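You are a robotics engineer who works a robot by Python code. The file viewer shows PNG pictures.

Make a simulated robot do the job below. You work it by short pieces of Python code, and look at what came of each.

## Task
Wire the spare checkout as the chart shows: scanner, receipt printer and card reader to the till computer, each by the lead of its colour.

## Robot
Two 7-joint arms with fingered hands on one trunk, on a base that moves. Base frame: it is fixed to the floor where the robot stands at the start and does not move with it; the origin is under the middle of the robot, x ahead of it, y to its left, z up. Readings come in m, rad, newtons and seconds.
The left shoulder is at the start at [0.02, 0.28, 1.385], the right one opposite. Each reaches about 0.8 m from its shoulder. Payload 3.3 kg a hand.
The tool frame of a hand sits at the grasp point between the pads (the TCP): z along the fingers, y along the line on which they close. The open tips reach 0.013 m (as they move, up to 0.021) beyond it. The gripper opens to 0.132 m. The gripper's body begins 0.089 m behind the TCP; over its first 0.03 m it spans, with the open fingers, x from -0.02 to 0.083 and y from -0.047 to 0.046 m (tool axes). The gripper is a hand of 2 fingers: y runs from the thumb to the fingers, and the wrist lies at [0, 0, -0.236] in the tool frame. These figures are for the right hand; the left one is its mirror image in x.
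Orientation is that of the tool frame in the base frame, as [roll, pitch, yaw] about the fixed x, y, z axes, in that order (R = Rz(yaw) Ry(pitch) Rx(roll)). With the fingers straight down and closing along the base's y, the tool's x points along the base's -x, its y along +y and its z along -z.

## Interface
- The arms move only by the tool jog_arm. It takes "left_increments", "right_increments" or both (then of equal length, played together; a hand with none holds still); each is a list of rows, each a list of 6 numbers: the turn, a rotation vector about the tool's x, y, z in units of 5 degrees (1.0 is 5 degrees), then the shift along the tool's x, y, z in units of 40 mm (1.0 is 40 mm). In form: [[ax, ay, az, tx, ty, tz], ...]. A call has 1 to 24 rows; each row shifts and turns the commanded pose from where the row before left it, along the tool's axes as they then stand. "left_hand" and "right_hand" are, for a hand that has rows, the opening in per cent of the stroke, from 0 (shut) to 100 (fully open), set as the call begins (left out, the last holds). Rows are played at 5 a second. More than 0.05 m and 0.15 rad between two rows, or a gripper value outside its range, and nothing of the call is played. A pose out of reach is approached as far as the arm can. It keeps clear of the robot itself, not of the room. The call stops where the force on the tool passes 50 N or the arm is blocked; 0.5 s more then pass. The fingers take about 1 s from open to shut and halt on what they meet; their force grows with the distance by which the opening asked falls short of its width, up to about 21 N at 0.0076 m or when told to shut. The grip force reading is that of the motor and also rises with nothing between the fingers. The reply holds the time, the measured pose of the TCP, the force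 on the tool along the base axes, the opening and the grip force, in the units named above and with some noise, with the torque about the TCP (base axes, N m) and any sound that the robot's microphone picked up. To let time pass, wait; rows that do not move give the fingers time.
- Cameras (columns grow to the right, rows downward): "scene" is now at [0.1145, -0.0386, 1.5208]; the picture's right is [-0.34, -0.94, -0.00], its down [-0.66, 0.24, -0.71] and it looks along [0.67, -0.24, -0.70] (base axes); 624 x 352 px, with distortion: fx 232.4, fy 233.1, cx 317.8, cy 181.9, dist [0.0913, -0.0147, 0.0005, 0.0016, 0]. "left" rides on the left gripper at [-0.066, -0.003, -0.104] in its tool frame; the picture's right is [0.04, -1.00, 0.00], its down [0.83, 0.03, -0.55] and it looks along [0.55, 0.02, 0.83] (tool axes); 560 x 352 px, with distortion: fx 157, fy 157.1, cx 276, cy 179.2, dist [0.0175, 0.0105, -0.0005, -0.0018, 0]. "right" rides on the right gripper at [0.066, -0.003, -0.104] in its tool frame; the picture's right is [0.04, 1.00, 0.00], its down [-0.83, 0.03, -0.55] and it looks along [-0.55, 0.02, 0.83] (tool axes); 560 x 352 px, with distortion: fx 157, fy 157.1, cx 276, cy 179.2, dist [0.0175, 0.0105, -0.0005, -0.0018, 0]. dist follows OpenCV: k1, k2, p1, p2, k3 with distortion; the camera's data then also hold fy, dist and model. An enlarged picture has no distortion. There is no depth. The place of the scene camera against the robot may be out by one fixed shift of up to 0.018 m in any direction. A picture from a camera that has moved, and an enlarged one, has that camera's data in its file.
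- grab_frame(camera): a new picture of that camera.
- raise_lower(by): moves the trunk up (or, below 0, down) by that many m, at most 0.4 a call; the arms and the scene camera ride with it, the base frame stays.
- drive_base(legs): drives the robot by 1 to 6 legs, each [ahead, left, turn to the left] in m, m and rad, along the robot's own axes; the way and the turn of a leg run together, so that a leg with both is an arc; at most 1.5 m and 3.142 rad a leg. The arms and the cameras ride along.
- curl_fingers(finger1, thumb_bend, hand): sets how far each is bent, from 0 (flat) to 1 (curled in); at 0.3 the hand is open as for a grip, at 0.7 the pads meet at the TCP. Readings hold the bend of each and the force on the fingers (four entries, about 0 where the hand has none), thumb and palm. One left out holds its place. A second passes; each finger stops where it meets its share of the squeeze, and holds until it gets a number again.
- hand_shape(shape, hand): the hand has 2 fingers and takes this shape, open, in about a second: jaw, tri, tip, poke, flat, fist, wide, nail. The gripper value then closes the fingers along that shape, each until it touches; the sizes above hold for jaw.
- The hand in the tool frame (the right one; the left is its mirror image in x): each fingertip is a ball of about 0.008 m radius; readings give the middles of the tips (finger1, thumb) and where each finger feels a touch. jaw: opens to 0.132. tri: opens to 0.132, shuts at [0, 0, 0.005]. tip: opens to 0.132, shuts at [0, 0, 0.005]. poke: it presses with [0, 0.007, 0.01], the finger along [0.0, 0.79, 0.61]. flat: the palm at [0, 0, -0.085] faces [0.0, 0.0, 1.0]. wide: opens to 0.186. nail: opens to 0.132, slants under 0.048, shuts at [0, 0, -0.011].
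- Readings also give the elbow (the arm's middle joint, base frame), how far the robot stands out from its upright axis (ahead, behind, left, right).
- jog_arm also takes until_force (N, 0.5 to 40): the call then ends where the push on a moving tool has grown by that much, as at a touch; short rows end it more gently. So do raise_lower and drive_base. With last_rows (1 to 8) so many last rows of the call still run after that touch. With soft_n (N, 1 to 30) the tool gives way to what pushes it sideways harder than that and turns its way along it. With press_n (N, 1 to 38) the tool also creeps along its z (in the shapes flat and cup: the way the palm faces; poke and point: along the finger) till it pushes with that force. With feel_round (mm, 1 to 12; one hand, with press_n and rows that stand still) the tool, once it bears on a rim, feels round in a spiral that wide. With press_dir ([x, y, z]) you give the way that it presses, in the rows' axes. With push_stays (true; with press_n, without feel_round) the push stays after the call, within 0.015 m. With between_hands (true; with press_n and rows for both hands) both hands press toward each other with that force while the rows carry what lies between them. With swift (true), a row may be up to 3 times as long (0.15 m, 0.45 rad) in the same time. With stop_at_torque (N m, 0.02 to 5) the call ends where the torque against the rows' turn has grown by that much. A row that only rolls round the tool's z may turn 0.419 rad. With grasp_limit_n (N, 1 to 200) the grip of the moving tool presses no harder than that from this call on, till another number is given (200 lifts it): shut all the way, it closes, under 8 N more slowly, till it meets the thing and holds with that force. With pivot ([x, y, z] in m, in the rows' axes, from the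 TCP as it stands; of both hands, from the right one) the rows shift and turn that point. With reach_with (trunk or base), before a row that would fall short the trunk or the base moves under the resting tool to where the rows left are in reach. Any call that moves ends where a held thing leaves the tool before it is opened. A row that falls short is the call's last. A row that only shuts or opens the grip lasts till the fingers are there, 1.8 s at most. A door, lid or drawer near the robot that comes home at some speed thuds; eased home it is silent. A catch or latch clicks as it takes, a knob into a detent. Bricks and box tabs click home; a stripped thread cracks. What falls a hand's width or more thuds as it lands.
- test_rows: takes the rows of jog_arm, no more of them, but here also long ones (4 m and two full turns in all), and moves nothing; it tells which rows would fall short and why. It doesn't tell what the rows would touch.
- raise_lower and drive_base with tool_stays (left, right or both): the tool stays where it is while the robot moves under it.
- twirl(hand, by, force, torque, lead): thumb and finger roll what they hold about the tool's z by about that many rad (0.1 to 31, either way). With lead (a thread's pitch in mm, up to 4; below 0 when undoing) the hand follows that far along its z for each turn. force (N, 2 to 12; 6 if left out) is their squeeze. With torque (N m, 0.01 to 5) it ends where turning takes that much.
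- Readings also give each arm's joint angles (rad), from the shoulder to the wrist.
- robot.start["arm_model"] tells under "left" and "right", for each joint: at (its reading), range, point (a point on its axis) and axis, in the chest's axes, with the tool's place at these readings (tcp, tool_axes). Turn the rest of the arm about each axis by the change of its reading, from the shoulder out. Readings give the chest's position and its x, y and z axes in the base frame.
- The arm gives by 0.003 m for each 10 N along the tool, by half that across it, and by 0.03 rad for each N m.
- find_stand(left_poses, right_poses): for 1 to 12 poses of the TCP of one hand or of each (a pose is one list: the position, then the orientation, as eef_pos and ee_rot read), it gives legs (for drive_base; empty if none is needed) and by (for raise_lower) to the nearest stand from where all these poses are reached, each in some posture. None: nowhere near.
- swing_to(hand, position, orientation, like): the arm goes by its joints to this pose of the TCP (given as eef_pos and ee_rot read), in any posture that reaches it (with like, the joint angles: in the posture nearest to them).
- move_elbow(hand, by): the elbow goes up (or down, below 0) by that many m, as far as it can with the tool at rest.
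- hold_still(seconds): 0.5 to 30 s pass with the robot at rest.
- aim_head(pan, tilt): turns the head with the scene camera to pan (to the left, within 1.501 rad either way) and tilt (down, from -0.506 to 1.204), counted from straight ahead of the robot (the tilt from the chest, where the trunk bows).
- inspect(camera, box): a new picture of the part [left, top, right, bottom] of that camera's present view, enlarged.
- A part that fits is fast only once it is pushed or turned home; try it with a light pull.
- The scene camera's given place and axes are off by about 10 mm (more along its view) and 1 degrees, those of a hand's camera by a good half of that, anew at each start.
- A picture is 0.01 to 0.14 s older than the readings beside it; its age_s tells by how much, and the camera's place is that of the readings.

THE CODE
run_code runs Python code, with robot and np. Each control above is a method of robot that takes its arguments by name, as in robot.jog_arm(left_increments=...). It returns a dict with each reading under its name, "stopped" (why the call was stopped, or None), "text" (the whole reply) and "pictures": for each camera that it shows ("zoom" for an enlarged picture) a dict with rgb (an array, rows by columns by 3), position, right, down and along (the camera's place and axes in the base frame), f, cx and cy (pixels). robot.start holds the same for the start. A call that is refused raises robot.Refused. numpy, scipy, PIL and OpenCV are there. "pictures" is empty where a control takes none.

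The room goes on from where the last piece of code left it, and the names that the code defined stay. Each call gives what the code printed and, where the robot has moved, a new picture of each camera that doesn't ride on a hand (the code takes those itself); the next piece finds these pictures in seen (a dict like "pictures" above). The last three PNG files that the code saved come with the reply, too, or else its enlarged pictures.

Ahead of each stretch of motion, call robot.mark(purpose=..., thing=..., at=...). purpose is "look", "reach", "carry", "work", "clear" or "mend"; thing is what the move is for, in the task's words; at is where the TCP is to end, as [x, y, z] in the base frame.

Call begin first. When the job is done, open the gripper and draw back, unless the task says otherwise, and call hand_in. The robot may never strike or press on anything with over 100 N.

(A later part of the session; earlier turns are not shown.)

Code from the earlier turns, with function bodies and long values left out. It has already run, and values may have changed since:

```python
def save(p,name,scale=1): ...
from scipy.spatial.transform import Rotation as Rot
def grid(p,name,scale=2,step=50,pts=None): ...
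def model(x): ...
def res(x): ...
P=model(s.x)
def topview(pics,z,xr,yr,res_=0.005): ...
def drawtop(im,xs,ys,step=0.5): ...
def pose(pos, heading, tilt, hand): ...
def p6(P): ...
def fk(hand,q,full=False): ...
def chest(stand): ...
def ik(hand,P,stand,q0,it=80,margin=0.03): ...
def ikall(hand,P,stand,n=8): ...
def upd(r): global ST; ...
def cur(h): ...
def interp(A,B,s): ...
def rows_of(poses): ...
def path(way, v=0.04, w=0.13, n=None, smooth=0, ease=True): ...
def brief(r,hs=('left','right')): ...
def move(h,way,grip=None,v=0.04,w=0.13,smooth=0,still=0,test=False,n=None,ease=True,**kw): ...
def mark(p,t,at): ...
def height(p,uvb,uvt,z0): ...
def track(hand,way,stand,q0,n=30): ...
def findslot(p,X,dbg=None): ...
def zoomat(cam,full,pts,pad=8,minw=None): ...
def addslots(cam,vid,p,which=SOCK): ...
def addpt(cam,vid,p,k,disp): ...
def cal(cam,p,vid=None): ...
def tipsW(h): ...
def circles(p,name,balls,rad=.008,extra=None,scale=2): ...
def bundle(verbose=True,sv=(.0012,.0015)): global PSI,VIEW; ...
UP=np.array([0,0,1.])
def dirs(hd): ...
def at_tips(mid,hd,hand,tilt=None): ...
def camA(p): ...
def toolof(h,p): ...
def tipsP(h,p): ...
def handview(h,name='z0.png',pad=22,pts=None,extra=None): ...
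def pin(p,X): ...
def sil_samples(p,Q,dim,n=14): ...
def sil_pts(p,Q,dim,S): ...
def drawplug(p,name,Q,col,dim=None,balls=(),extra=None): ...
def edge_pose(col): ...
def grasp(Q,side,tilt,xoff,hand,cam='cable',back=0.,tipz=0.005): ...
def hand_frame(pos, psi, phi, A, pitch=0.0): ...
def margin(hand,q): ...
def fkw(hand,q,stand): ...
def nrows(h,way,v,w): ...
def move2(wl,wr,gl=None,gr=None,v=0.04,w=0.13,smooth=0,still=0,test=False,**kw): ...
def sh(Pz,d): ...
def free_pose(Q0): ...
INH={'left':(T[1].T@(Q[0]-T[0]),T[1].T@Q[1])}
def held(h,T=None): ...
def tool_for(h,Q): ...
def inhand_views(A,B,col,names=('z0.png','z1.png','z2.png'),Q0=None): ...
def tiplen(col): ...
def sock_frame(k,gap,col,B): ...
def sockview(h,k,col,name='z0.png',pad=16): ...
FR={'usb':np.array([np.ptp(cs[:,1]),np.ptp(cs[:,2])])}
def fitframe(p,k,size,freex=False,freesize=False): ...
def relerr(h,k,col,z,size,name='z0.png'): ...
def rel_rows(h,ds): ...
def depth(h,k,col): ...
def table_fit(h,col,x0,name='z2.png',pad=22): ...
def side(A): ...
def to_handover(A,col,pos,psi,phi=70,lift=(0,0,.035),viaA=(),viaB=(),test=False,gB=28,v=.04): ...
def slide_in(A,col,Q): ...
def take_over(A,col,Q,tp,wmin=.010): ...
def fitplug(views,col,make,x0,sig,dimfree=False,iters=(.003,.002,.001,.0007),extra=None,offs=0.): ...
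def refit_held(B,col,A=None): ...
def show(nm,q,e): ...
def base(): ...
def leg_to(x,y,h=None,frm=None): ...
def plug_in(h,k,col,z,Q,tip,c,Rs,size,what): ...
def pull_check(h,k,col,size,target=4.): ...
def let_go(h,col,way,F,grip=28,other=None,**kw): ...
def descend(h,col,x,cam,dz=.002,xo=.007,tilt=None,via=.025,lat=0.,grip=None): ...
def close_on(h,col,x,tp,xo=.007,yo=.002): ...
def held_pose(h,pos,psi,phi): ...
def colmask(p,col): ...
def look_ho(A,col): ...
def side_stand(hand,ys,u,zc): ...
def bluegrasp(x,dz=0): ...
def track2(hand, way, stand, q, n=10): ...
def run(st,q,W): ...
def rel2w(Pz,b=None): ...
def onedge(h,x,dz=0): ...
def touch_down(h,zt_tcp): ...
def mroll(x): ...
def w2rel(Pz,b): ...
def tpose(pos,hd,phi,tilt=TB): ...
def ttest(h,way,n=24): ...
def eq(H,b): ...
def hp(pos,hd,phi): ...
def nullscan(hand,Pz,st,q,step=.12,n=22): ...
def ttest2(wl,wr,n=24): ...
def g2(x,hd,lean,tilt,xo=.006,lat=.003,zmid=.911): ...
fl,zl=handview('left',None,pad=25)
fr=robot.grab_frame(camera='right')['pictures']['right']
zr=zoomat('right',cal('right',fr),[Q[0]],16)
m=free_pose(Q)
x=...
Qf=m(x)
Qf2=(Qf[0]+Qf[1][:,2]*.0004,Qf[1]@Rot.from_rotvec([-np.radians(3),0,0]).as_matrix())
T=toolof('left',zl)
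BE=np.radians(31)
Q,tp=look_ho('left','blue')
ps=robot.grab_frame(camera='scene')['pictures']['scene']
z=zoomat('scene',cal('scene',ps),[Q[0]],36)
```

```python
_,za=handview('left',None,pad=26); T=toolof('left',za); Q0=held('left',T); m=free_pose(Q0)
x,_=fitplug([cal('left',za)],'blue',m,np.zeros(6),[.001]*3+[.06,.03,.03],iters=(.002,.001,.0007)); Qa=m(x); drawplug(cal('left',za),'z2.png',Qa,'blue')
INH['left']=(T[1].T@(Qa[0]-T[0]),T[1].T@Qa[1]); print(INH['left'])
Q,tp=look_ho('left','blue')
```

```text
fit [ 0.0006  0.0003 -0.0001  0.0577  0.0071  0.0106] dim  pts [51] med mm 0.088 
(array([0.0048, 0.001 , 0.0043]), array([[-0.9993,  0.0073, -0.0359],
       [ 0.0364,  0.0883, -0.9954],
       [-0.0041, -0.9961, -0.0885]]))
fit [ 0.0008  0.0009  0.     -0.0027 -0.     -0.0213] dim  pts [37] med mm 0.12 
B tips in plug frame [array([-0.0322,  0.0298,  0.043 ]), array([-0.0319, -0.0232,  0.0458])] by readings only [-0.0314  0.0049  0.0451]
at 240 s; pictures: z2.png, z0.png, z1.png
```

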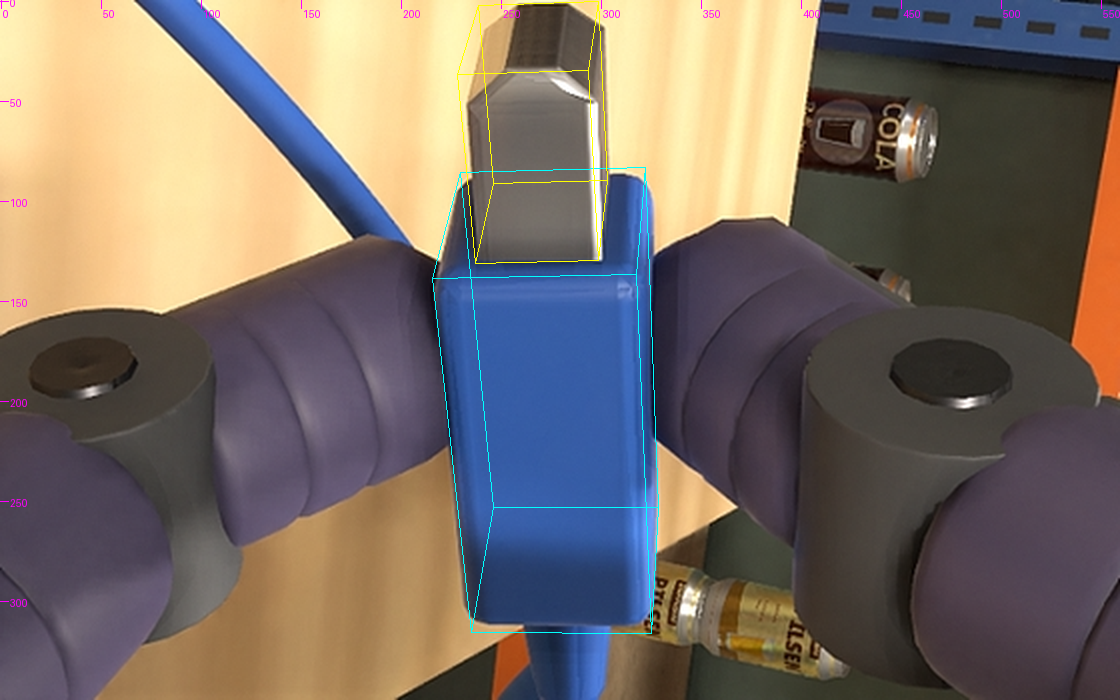

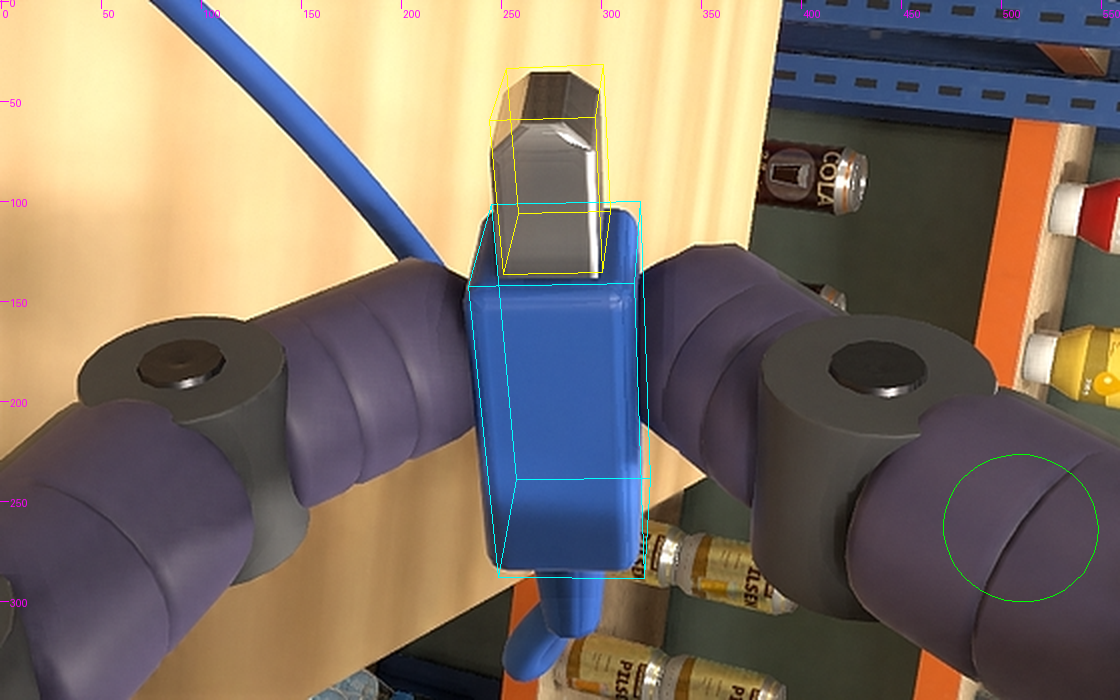

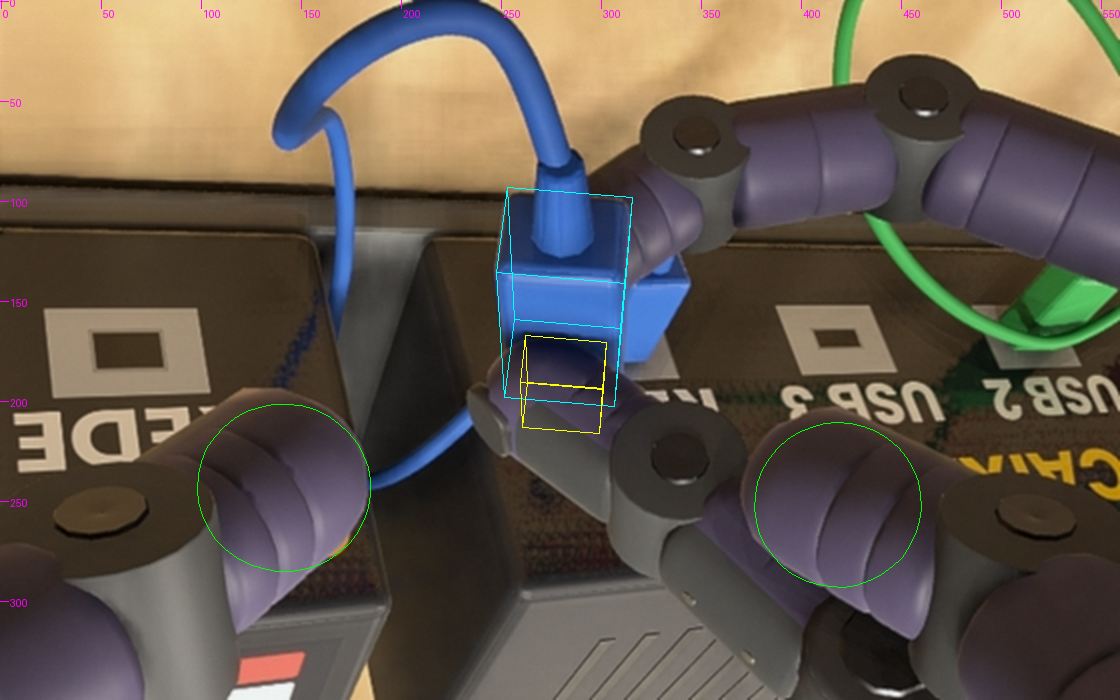

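```python
Q=(Q[0]-Q[1][:,0]*.0007,Q[1]@Rot.from_rotvec([-.02,0,0]).as_matrix())
INH['left']=(INH['left'][0],INH['left'][1]@Rot.from_rotvec([-.02,0,0]).as_matrix())
Q,tp=slide_in('left','blue',Q); print(tp)
```

```text
t 241.5 stopped None base [0.1854, -0.3723, -0.005] chest z 1.3114
right pos [0.6119, -0.3679, 1.0227] rot [2.796, 0.5, -3.018] F [0.3, -0.5, 0.8] w 0.0377 gf 0.0 
   q [1.508, 0.229, -1.604, 1.838, -1.094, -0.506, 1.258] elbow [0.4973, -0.6901, 1.2917]
  NOTE ['left_touch: [[-0.0001, 0.0078, 0.0038], [-0.0006, -0.006, 0.0038]]', "right joints allow a turn about the tool's z of: [1.92, -4.712]"]
[ 0.611  -0.3676  1.0242]
fit [ 0.0007  0.0003  0.      0.0033 -0.      0.0071] dim  pts [52] med mm 0.067 
B tips in plug frame [array([-0.0046,  0.0257, -0.0009]), array([-0.0068, -0.0273,  0.0002])] by readings only [-0.0055 -0.0001 -0.0001]
[-0.0057 -0.0008 -0.0003]
at 242 s; pictures: scene, z0.png, z1.png
```

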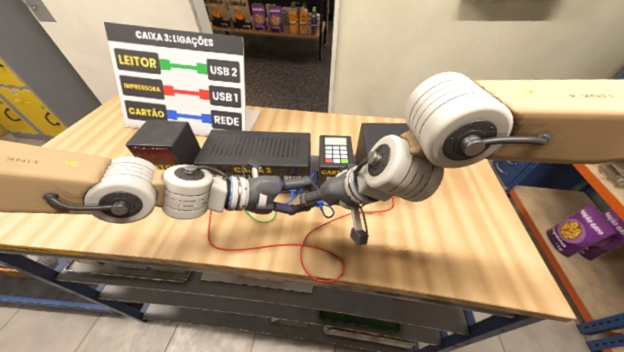

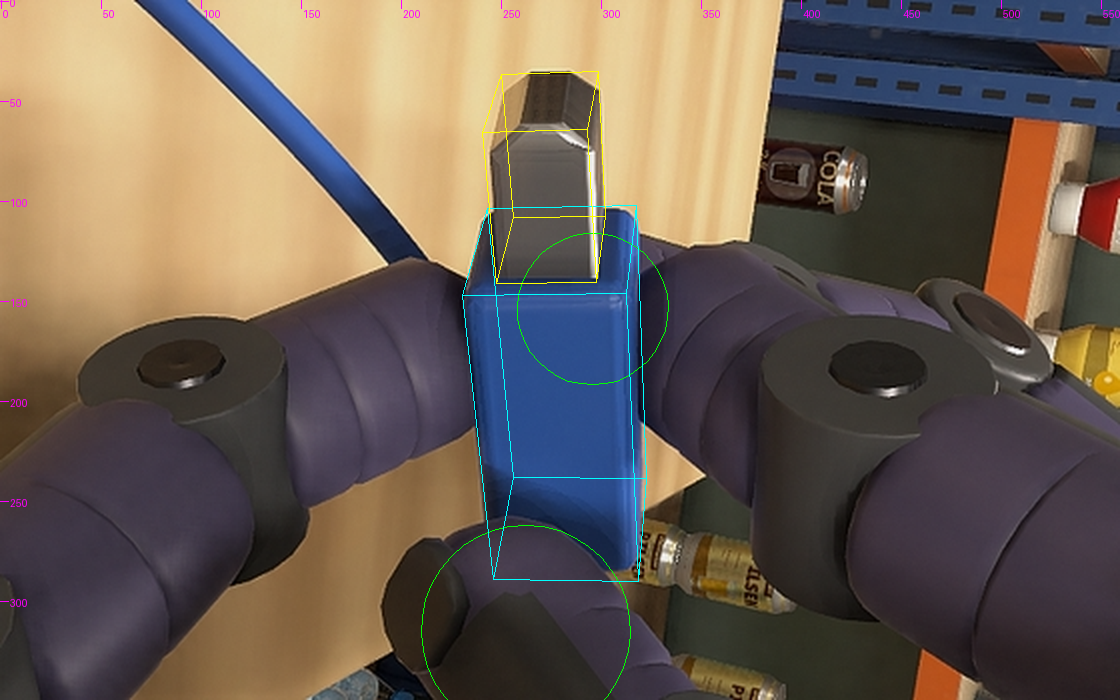

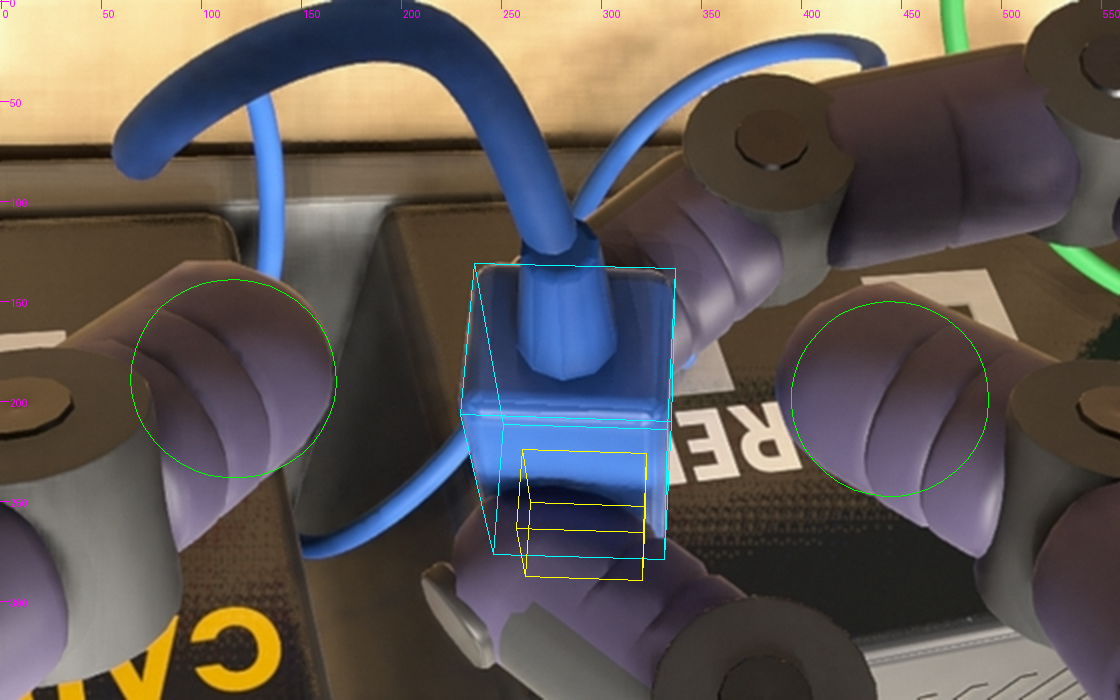

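```python
take_over('left','blue',Q,tp)
```

```text
t 244.1 stopped None base [0.1854, -0.3723, -0.005] chest z 1.3114
right pos [0.6115, -0.3684, 1.023] rot [2.794, 0.502, -3.018] F [0.9, 1.7, 0.0] w 0.0126 gf 20.9 
   q [1.508, 0.232, -1.604, 1.843, -1.094, -0.508, 1.26] elbow [0.4972, -0.6936, 1.2886]
  NOTE ['left_mean force: [-0.04, -0.56, 0.07]', 'left_touch: [[-0.0003, 0.0079, 0.0035], [-0.0002, -0.0062, 0.005]]', 'right_mean force: [0.11, 0.71, 0.0]', 'right_touch: [[-0.0007, 0.0092, 0.0054], [0.0002, -0.0076, 0.0043]]', "right joints allow a turn about the tool's z of: [1.92, -4.712]"]
[19.3, 0.0, 0.0, 0.0, 18.1, 0.0] [[-0.0001, 0.0138, 0.0053], [0.0008, -0.0114, 0.004]]
t 246.6 stopped None base [0.1854, -0.3723, -0.005] chest z 1.3076
left pos [0.6128, -0.295, 1.0508] rot [-1.994, 0.026, -2.837] F [-0.7, -0.1, 0.4] w 0.0277 gf 0.0 
   q [1.567, 0.826, -2.157, 1.916, 0.105, 0.113, -1.873] elbow [0.4266, 0.1092, 1.2905]
right pos [0.6115, -0.3685, 1.0236] rot [2.796, 0.5, -3.018] F [-0.3, -0.1, -1.0] w 0.0126 gf 21.4 
   q [1.515, 0.232, -1.599, 1.847, -1.103, -0.501, 1.267] elbow [0.4959, -0.6938, 1.289]
  NOTE ['right_touch: [[-0.0001, 0.0101, 0.0058], [0.0003, -0.007, 0.0042]]', "left joints allow a turn about the tool's z of: [1.222, -5.061]"]
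fit [ 0.     -0.0005  0.0004 -0.001  -0.0079  0.0262] dim  pts [67, 28] med mm 0.068 [-0.0008 -0.0008 -0.0001]
(array([-0.0056,  0.0002,  0.0062]), array([[-0.8591,  0.0229, -0.5113],
       [ 0.0262,  0.9997,  0.0009],
       [ 0.5112, -0.0126, -0.8594]])) tips [array([-0.0048,  0.0138, -0.0021]), array([-0.0069, -0.0114, -0.0014])]
at 247 s; pictures: scene, z0.png, z1.png
```

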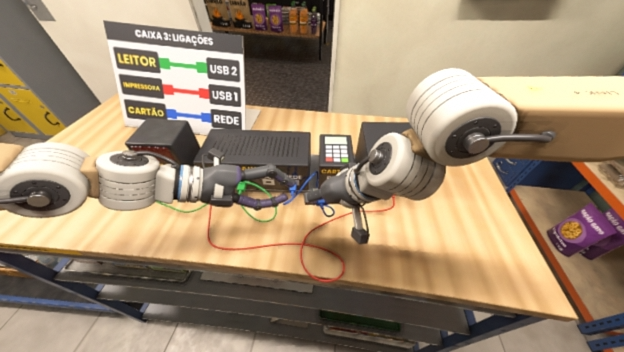

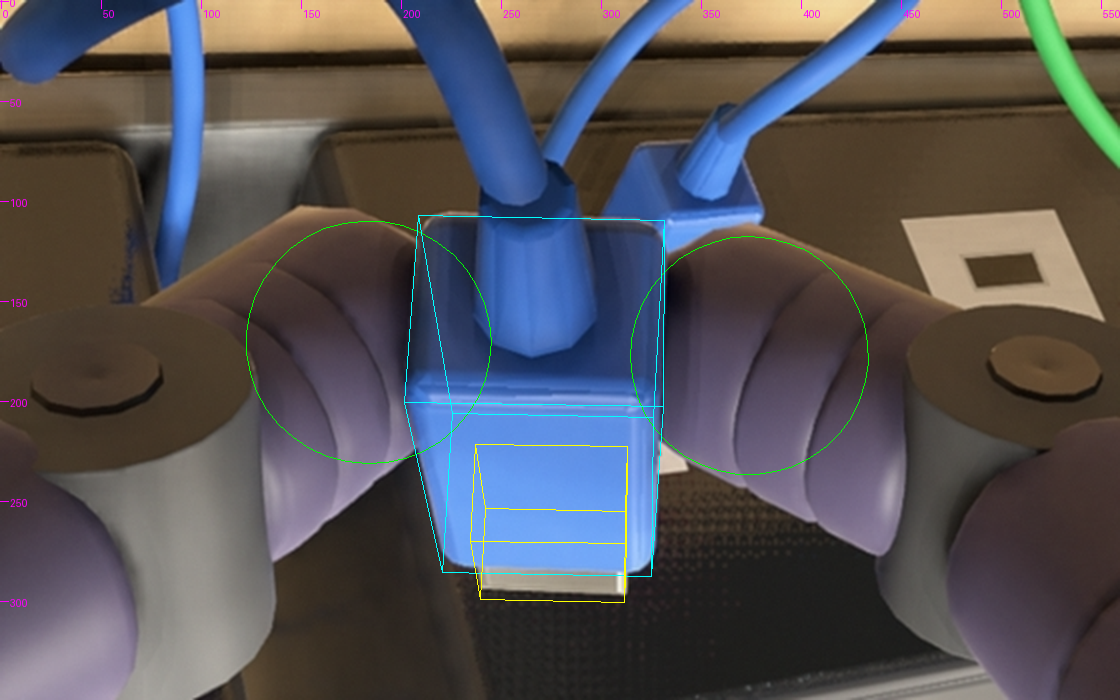

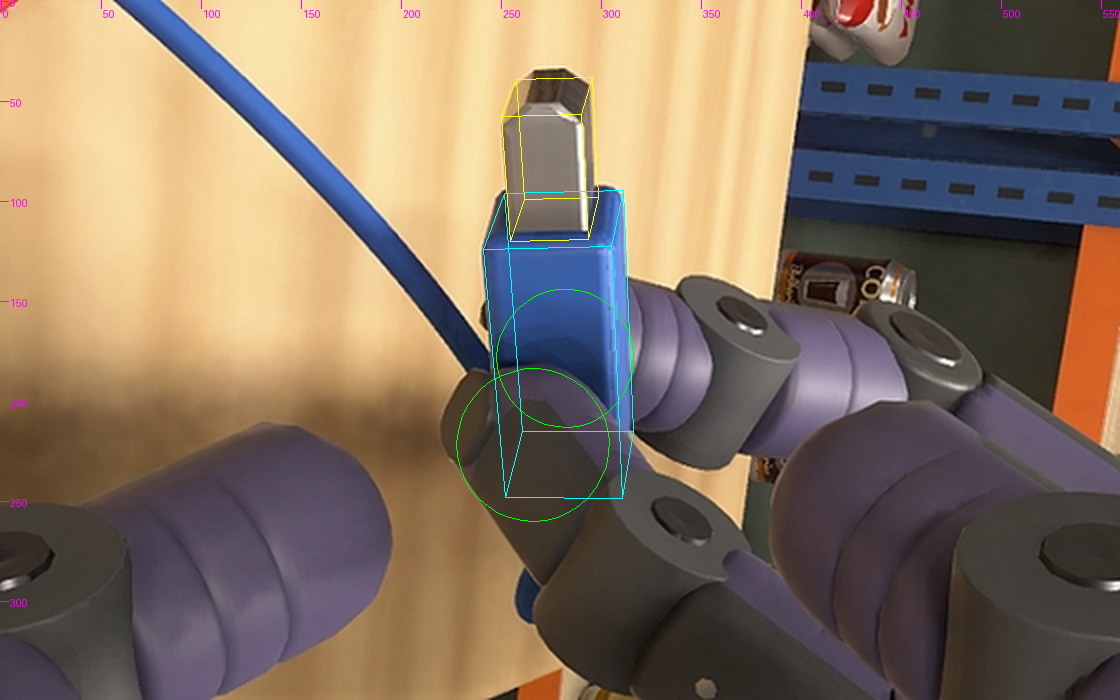

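```python
pre=tool_for('right',sock_frame('card',.008,'blue','right')); print(pre[0])
cl=cur('left'); wl=[sh(cl,[-.09,.13,.08])]; wr=[sh(pre,[-.025,0,.02]),pre]
res_=ttest2(wl,wr+[sh(pre,[.025,0,0])]); print(res_)
assert res_==['every row is in reach']
mark('carry','blue plug',pre[0])
r=move2(wl,wr,gl=70,smooth=20,still=1,v=.03); brief(r)
full,z=sockview('right','card','blue',name='z1.png')
Q,tip,c,Rs,Rq=relerr('right','card','blue',z,FR['rede'])
save(full,'z2.png',2)
```

```text
[ 0.6812 -0.409   0.9515]
['every row is in reach']
t 248.5 stopped None base [0.1854, -0.3723, -0.005] chest z 1.3084
left pos [0.5225, -0.1651, 1.133] rot [-1.994, 0.026, -2.837] F [0.1, -0.2, -0.2] w 0.0915 gf 0.0 
   q [1.819, 1.517, -2.039, 2.281, -0.347, 0.387, -1.957] elbow [0.2504, 0.1955, 1.3072]
right pos [0.6811, -0.4082, 0.9521] rot [-3.141, 0.539, 3.111] F [-0.9, -0.4, -0.4] w 0.0126 gf 21.4 
   q [1.545, -0.115, -1.911, 1.299, -1.166, -0.48, 1.44] elbow [0.4927, -0.5928, 1.2877]
  NOTE ['right_touch: [[-0.0006, 0.0087, 0.005], [0.0004, -0.0068, 0.004]]', "left joints allow a turn about the tool's z of: [1.047, -4.887]", "right joints allow a turn about the tool's z of: [4.363, -1.92]"]
fit [-0.0002 -0.     -0.0001  0.0054 -0.0003  0.0058] dim  pts [74] med mm 0.05 
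frame card [ 0.     -0.0003 -0.0007 -0.0025  0.0302  0.0222] n 78 med 0.038
tip rel. slot mm [-8.3002  1.3767  0.4844] roll,pitch,yaw deg [ 0.3468 -0.3085  0.5586]
at 249 s; pictures: scene, z1.png, z0.png, z2.png
```

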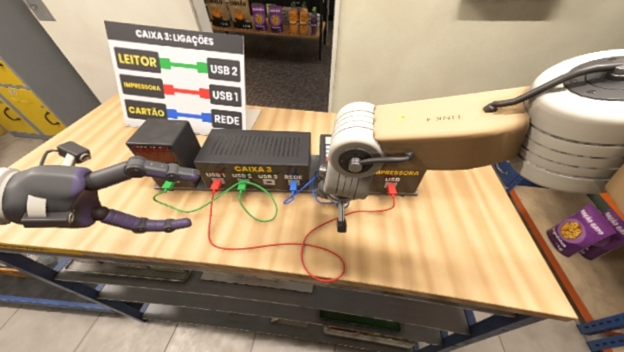

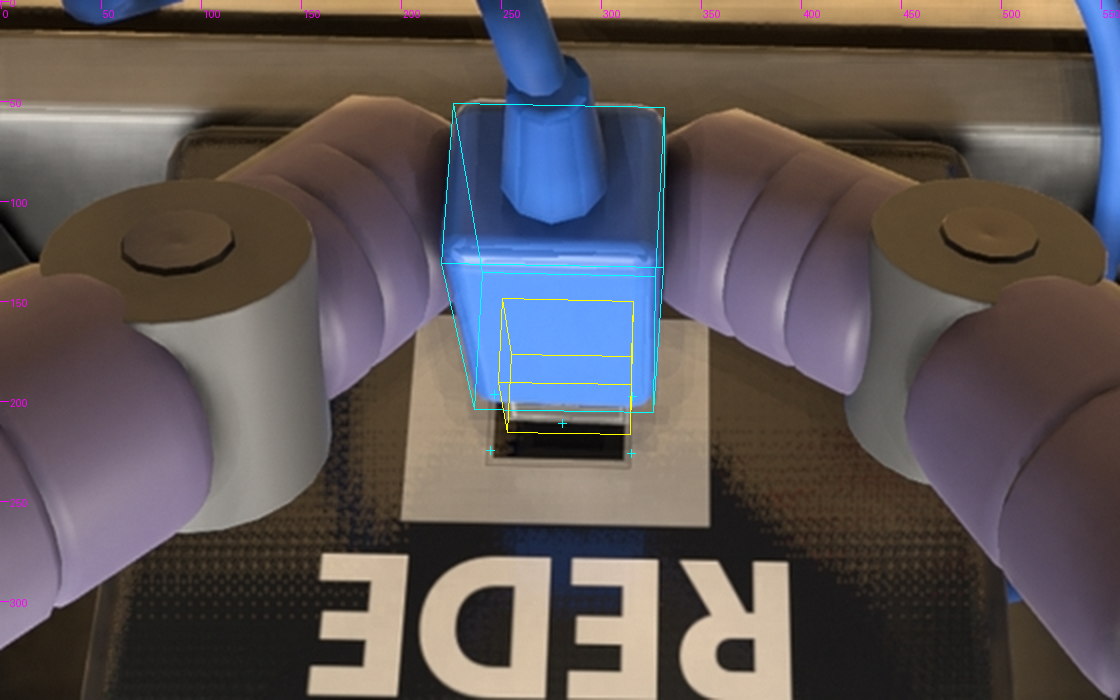

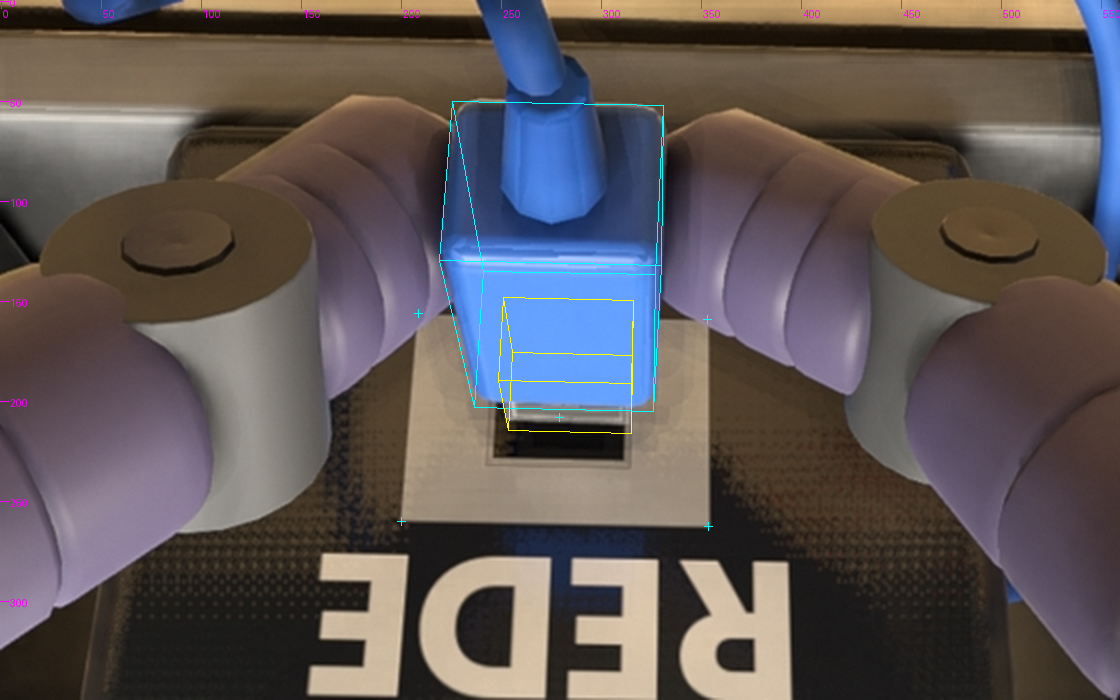

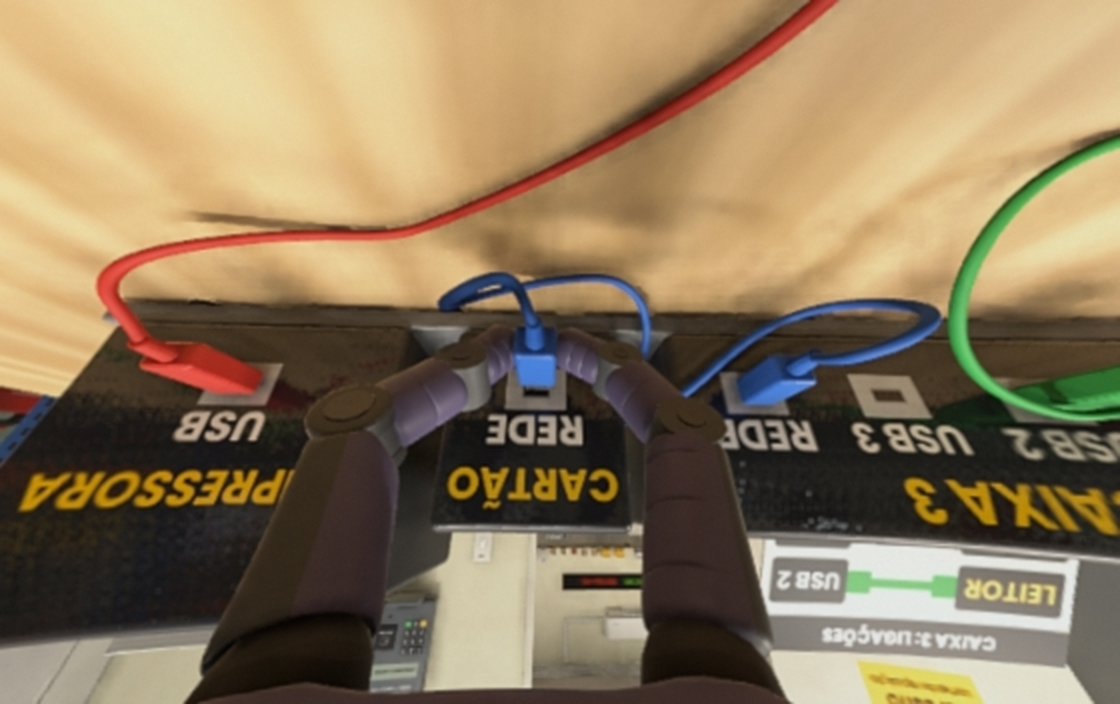

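```python
ok=plug_in('right','card','blue',z,Q,tip,c,Rs,FR['rede'],'blue plug into the card reader')
full,z=sockview('right','card','blue',name='z1.png')
Q,tip,c,Rs,Rq=relerr('right','card','blue',z,FR['rede'])
```

```text
t 251.2 stopped stopped in row 11 (right hand): the force on the tool changed by as much as was asked; the commanded pose now lies on the row's line, as far along as the tool got base [0.1854, -0.3723, -0.005] chest z 1.3085
right pos [0.6978, -0.409, 0.9493] rot [3.141, 0.54, 3.112] F [-1.9, 0.3, 2.5] w 0.013 gf 20.7 
   q [1.538, -0.12, -1.92, 1.222, -1.126, -0.454, 1.367] elbow [0.4944, -0.5932, 1.2883]
  NOTE ['right_touch: [[0.0002, 0.0089, 0.0051], [0.0, -0.0071, 0.0043]]', "right joints allow a turn about the tool's z of: [4.189, -1.92]", "stopped in row 11 (right hand): the force on the tool changed by as much as was asked; the commanded pose now lies on the row's line, as far along as the tool got"]
depth mm 8.404274411879914
t 253.4 stopped stopped in row 8 (right hand): the force on the tool changed by as much as was asked; the commanded pose now lies on the row's line, as far along as the tool got base [0.1855, -0.3723, -0.005] chest z 1.3071
right pos [0.6991, -0.4084, 0.9507] rot [-3.141, 0.528, 3.117] F [-6.6, -0.8, 2.4] w 0.0131 gf 21.4 
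   q [1.536, -0.127, -1.915, 1.183, -1.121, -0.429, 1.333] elbow [0.4913, -0.5875, 1.2886]
  NOTE ['right_touch: [[-0.0003, 0.0092, 0.0044], [0.0003, -0.0071, 0.0041]]', "right joints allow a turn about the tool's z of: [4.189, -1.92]", "stopped in row 8 (right hand): the force on the tool changed by as much as was asked; the commanded pose now lies on the row's line, as far along as the tool got"]
depth mm 9.700647293661437
fit [-0.0002  0.0001  0.001  -0.003  -0.0084 -0.0177] dim  pts [62] med mm 0.062 
frame card [-0.      0.0003 -0.0003 -0.0009  0.0304  0.0222] n 61 med 0.027
tip rel. slot mm [ 8.0905  0.4536 -0.0537] roll,pitch,yaw deg [ 0.0493 -0.0097 -0.2634]
at 253 s; pictures: scene, z1.png, z0.png
```

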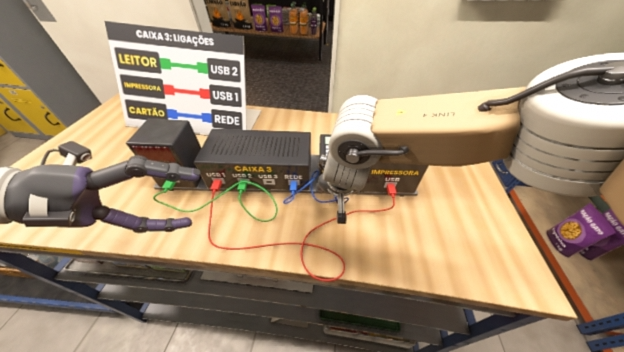

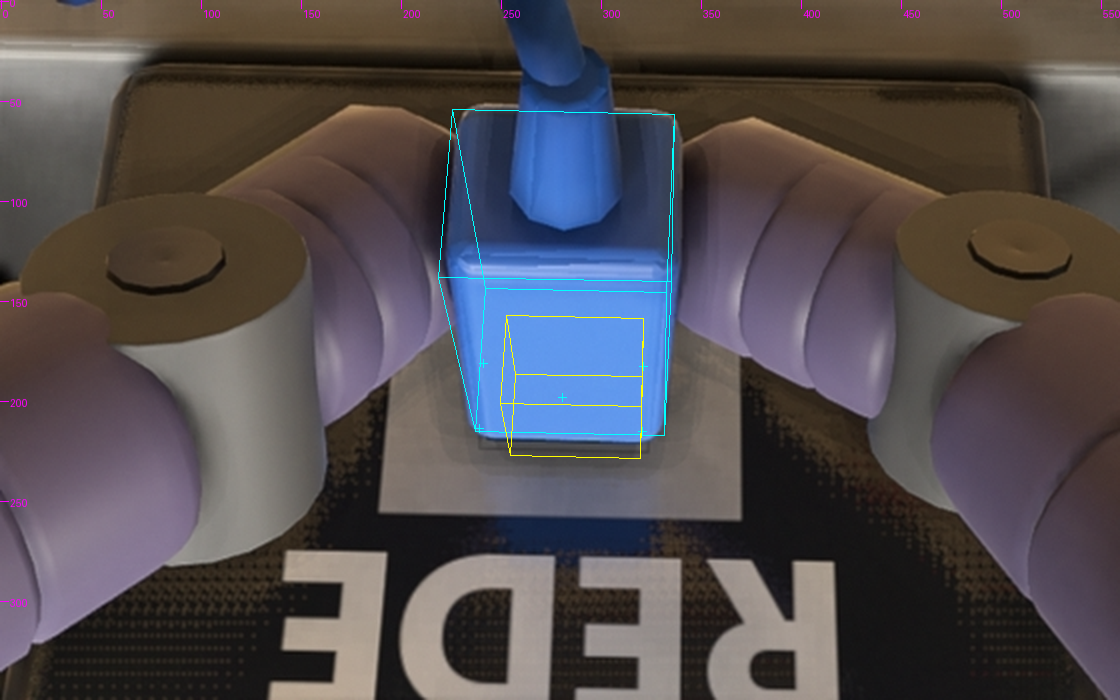

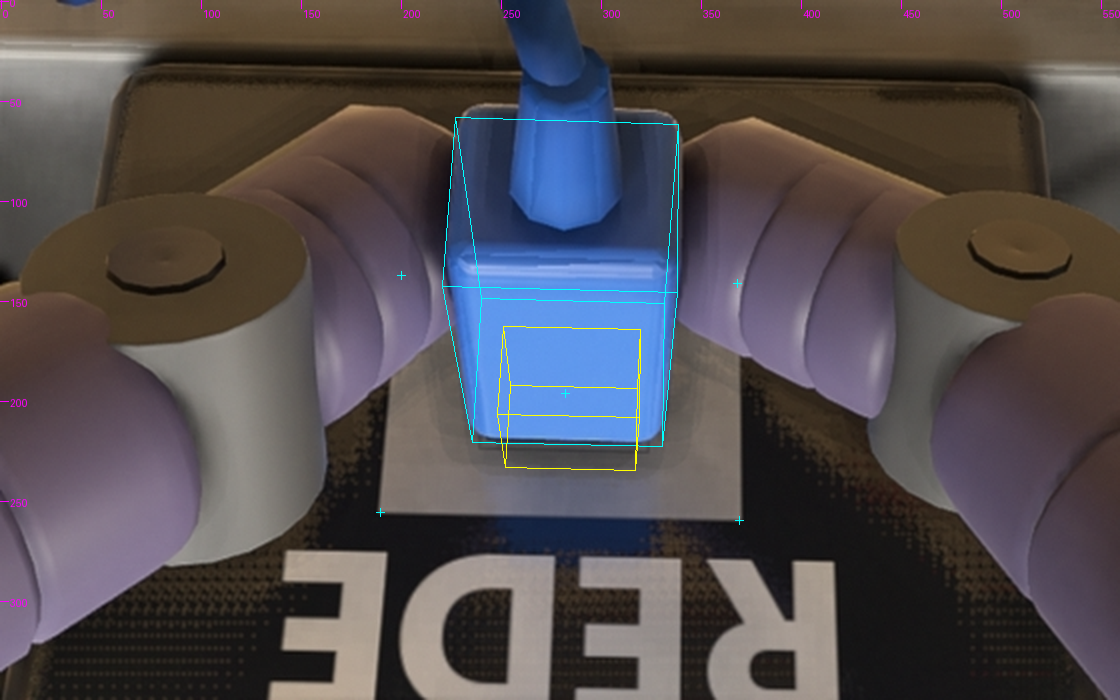

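```python
f,l=dirs(PSI); p0=cur('right')[0]
mark('work','blue plug into the card reader',p0+f*.005)
r=upd(robot.jog_arm(right_increments=rel_rows('right',[f*.0015+UP*.0004]+[f*.0015]*10),until_force=20)); brief(r,['right']); print((cur('right')[0]-p0)*1e3)
full,z=sockview('right','card','blue',name='z1.png')
Q,tip,c,Rs,Rq=relerr('right','card','blue',z,FR['rede'])
```

```text
t 256.2 stopped stopped in row 11 (right hand): the force on the tool changed by as much as was asked; the commanded pose now lies on the row's line, as far along as the tool got base [0.1855, -0.3723, -0.005] chest z 1.3087
right pos [0.704, -0.4095, 0.9511] rot [3.137, 0.525, 3.116] F [-11.1, -0.9, 2.1] w 0.0134 gf 20.4 
   q [1.531, -0.127, -1.911, 1.154, -1.108, -0.417, 1.306] elbow [0.4917, -0.5895, 1.2884]
  NOTE ['right_touch: [[0.0006, 0.0092, 0.0042], [-0.0001, -0.0071, 0.0042]]', "right joints allow a turn about the tool's z of: [4.189, -1.745]", 'heard: snap', "stopped in row 11 (right hand): the force on the tool changed by as much as was asked; the commanded pose now lies on the row's line, as far along as the tool got"]
[ 4.9 -1.1  0.4]
fit [-0.0008 -0.0001  0.0008 -0.0052 -0.0069 -0.0104] dim  pts [63] med mm 0.072 
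frame card [ 0.     -0.0007  0.0025 -0.0223  0.03    0.0222] n 56 med 0.078
tip rel. slot mm [14.5183  0.5563 -2.2601] roll,pitch,yaw deg [1.39   0.0207 0.0891]
at 256 s; pictures: scene, z1.png, z0.png
```

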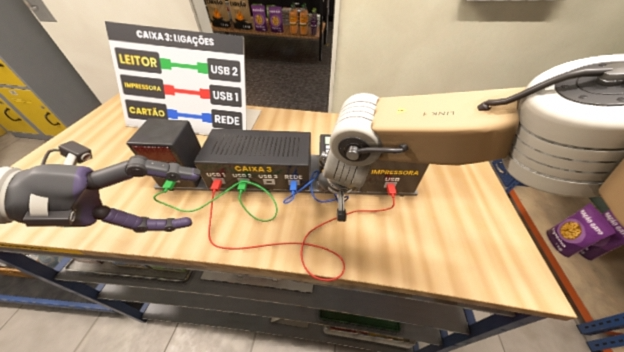

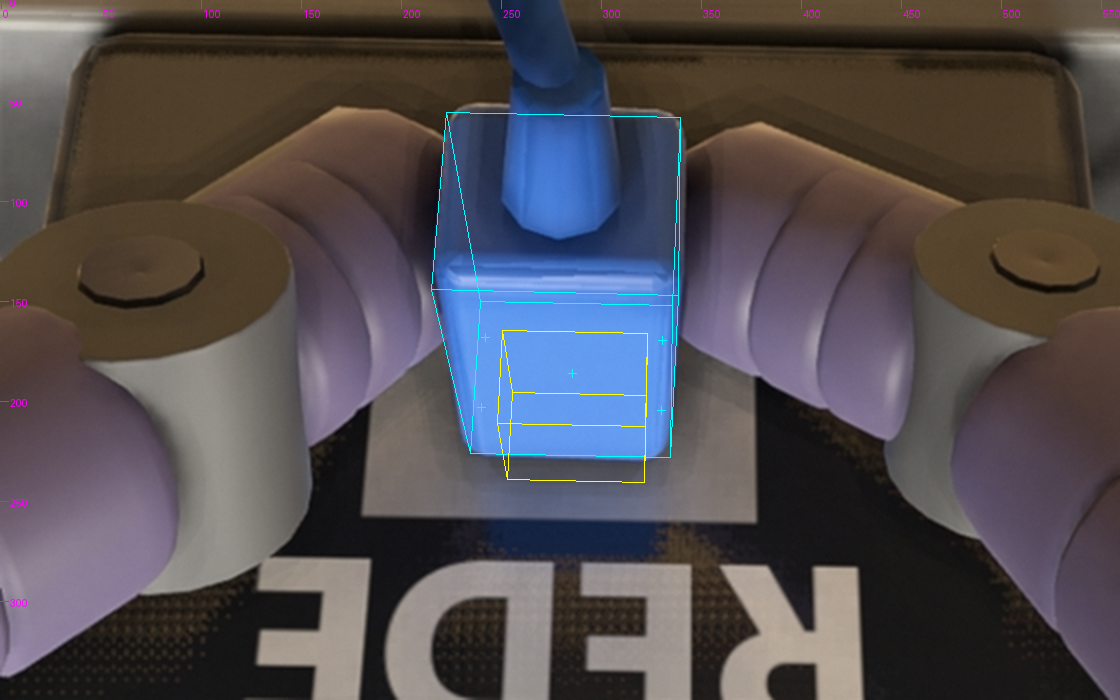

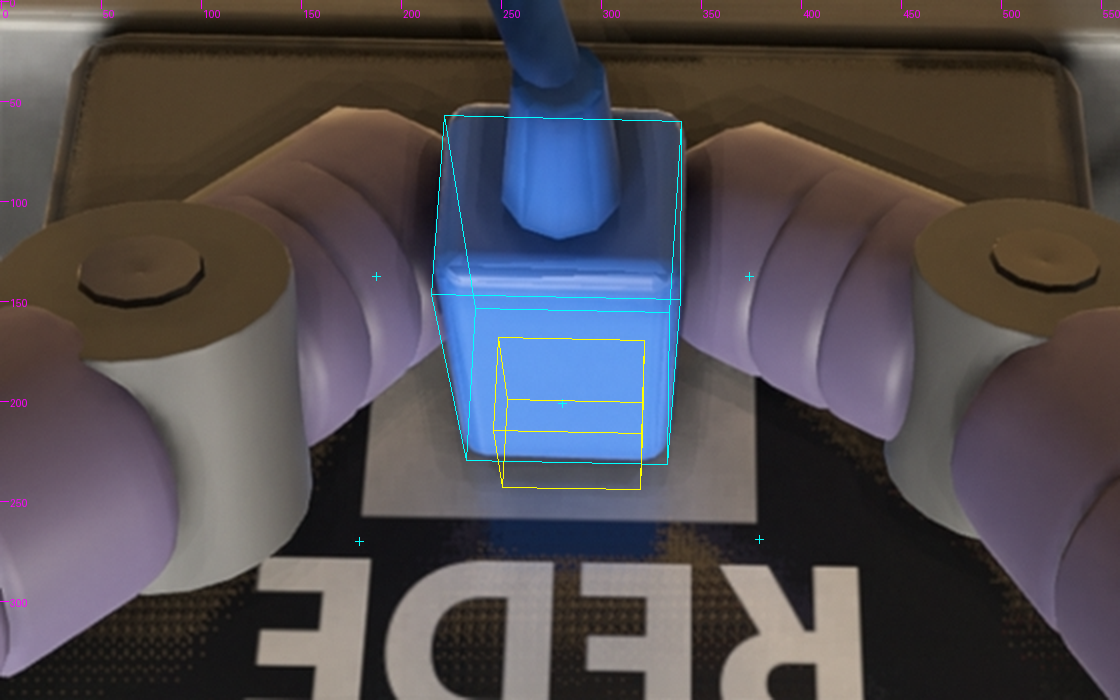

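```python
F,dp=pull_check('right','card','blue',FR['rede'],target=2.); print(F,dp)
```

```text
t 257.4 stopped None base [0.1855, -0.3723, -0.005] chest z 1.3082
right pos [0.7033, -0.4089, 0.9505] rot [3.14, 0.538, 3.113] F [4.8, 0.2, 0.4] w 0.013 gf 21.0 
   q [1.532, -0.117, -1.906, 1.196, -1.121, -0.449, 1.335] elbow [0.4925, -0.5915, 1.2908]
  NOTE ['left_mean force: [0.5, -0.09, -0.07]', 'right_mean force: [3.92, 0.76, 1.2]', 'right_touch: [[0.0001, 0.0096, 0.0038], [-0.0004, -0.007, 0.0039]]', "right joints allow a turn about the tool's z of: [4.189, -1.92]"]
fit [-0.0006  0.0001  0.0005 -0.001  -0.0161 -0.0075] dim  pts [70] med mm 0.044 
frame card [-0.      0.     -0.0001  0.0014  0.03    0.0222] n 66 med 0.091
tip rel. slot mm [11.2502  0.3538  0.9116] roll,pitch,yaw deg [ 0.3578 -1.0556  0.2193]
3.915364646406714 0.011250185315258251
at 257 s; pictures: scene, z0.png
```

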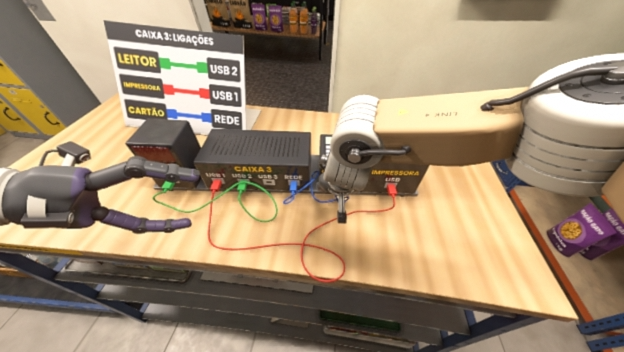

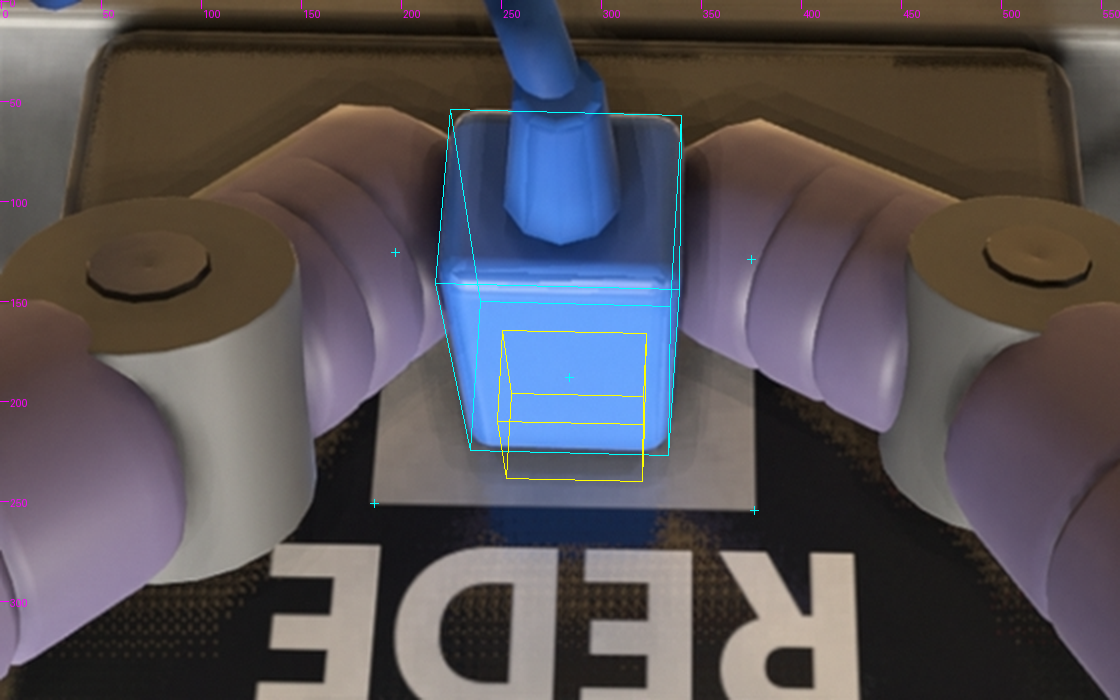

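```python
c0=cur('right'); endR=sh(c0,[-.17,-.16,.17])
print(ttest('right',[sh(c0,-c0[1][:,2]*.045),sh(c0,[-.07,-.02,.10]),endR]))
way=let_go('right','blue',[sh(c0,[-.07,-.02,.10]),endR],F,grip=34)
mark('clear','blue plug',endR[0])
r=move('right',way,smooth=15,v=.035); brief(r)
ps=robot.grab_frame(camera='scene')['pictures']['scene']; pc=cal('scene',ps)
save(zoomat('scene',pc,[P['scan'],P['usb3']],22),'z0.png',2)
save(zoomat('scene',pc,[P['usb3'],P['prn']],22),'z1.png',2)
save(robot.grab_frame(camera='right')['pictures']['right'],'z2.png',2)
```

```text
row 23: joint 4 at its end (1 is at the shoulder) 0.004
t 261.1 stopped None base [0.1854, -0.3724, -0.005] chest z 1.3092
left pos [0.5235, -0.1662, 1.1316] rot [-1.993, 0.024, -2.838] F [-0.2, 0.4, 0.0] w 0.0915 gf 0.1 
   q [1.799, 1.513, -2.025, 2.274, -0.344, 0.391, -1.96] elbow [0.2569, 0.1966, 1.3083]
right pos [0.5401, -0.5636, 1.1176] rot [3.141, 0.528, 3.109] F [-0.1, -0.3, 0.4] w 0.0462 gf 0.0 
   q [2.749, -0.038, -2.55, 2.515, -0.466, -0.194, 2.103] elbow [0.3438, -0.6269, 1.5687]
  NOTE ['right hand out of reach, approached as far as the arm can: row 10 (row 10: joint 3, 4 at its end (1 is at the shoulder); short by 0.007 m and 0.0 rad)', "right joints allow a turn about the tool's z of: [0.873, -5.061]"]
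at 261 s; pictures: scene, z0.png, z1.png, z2.png
```

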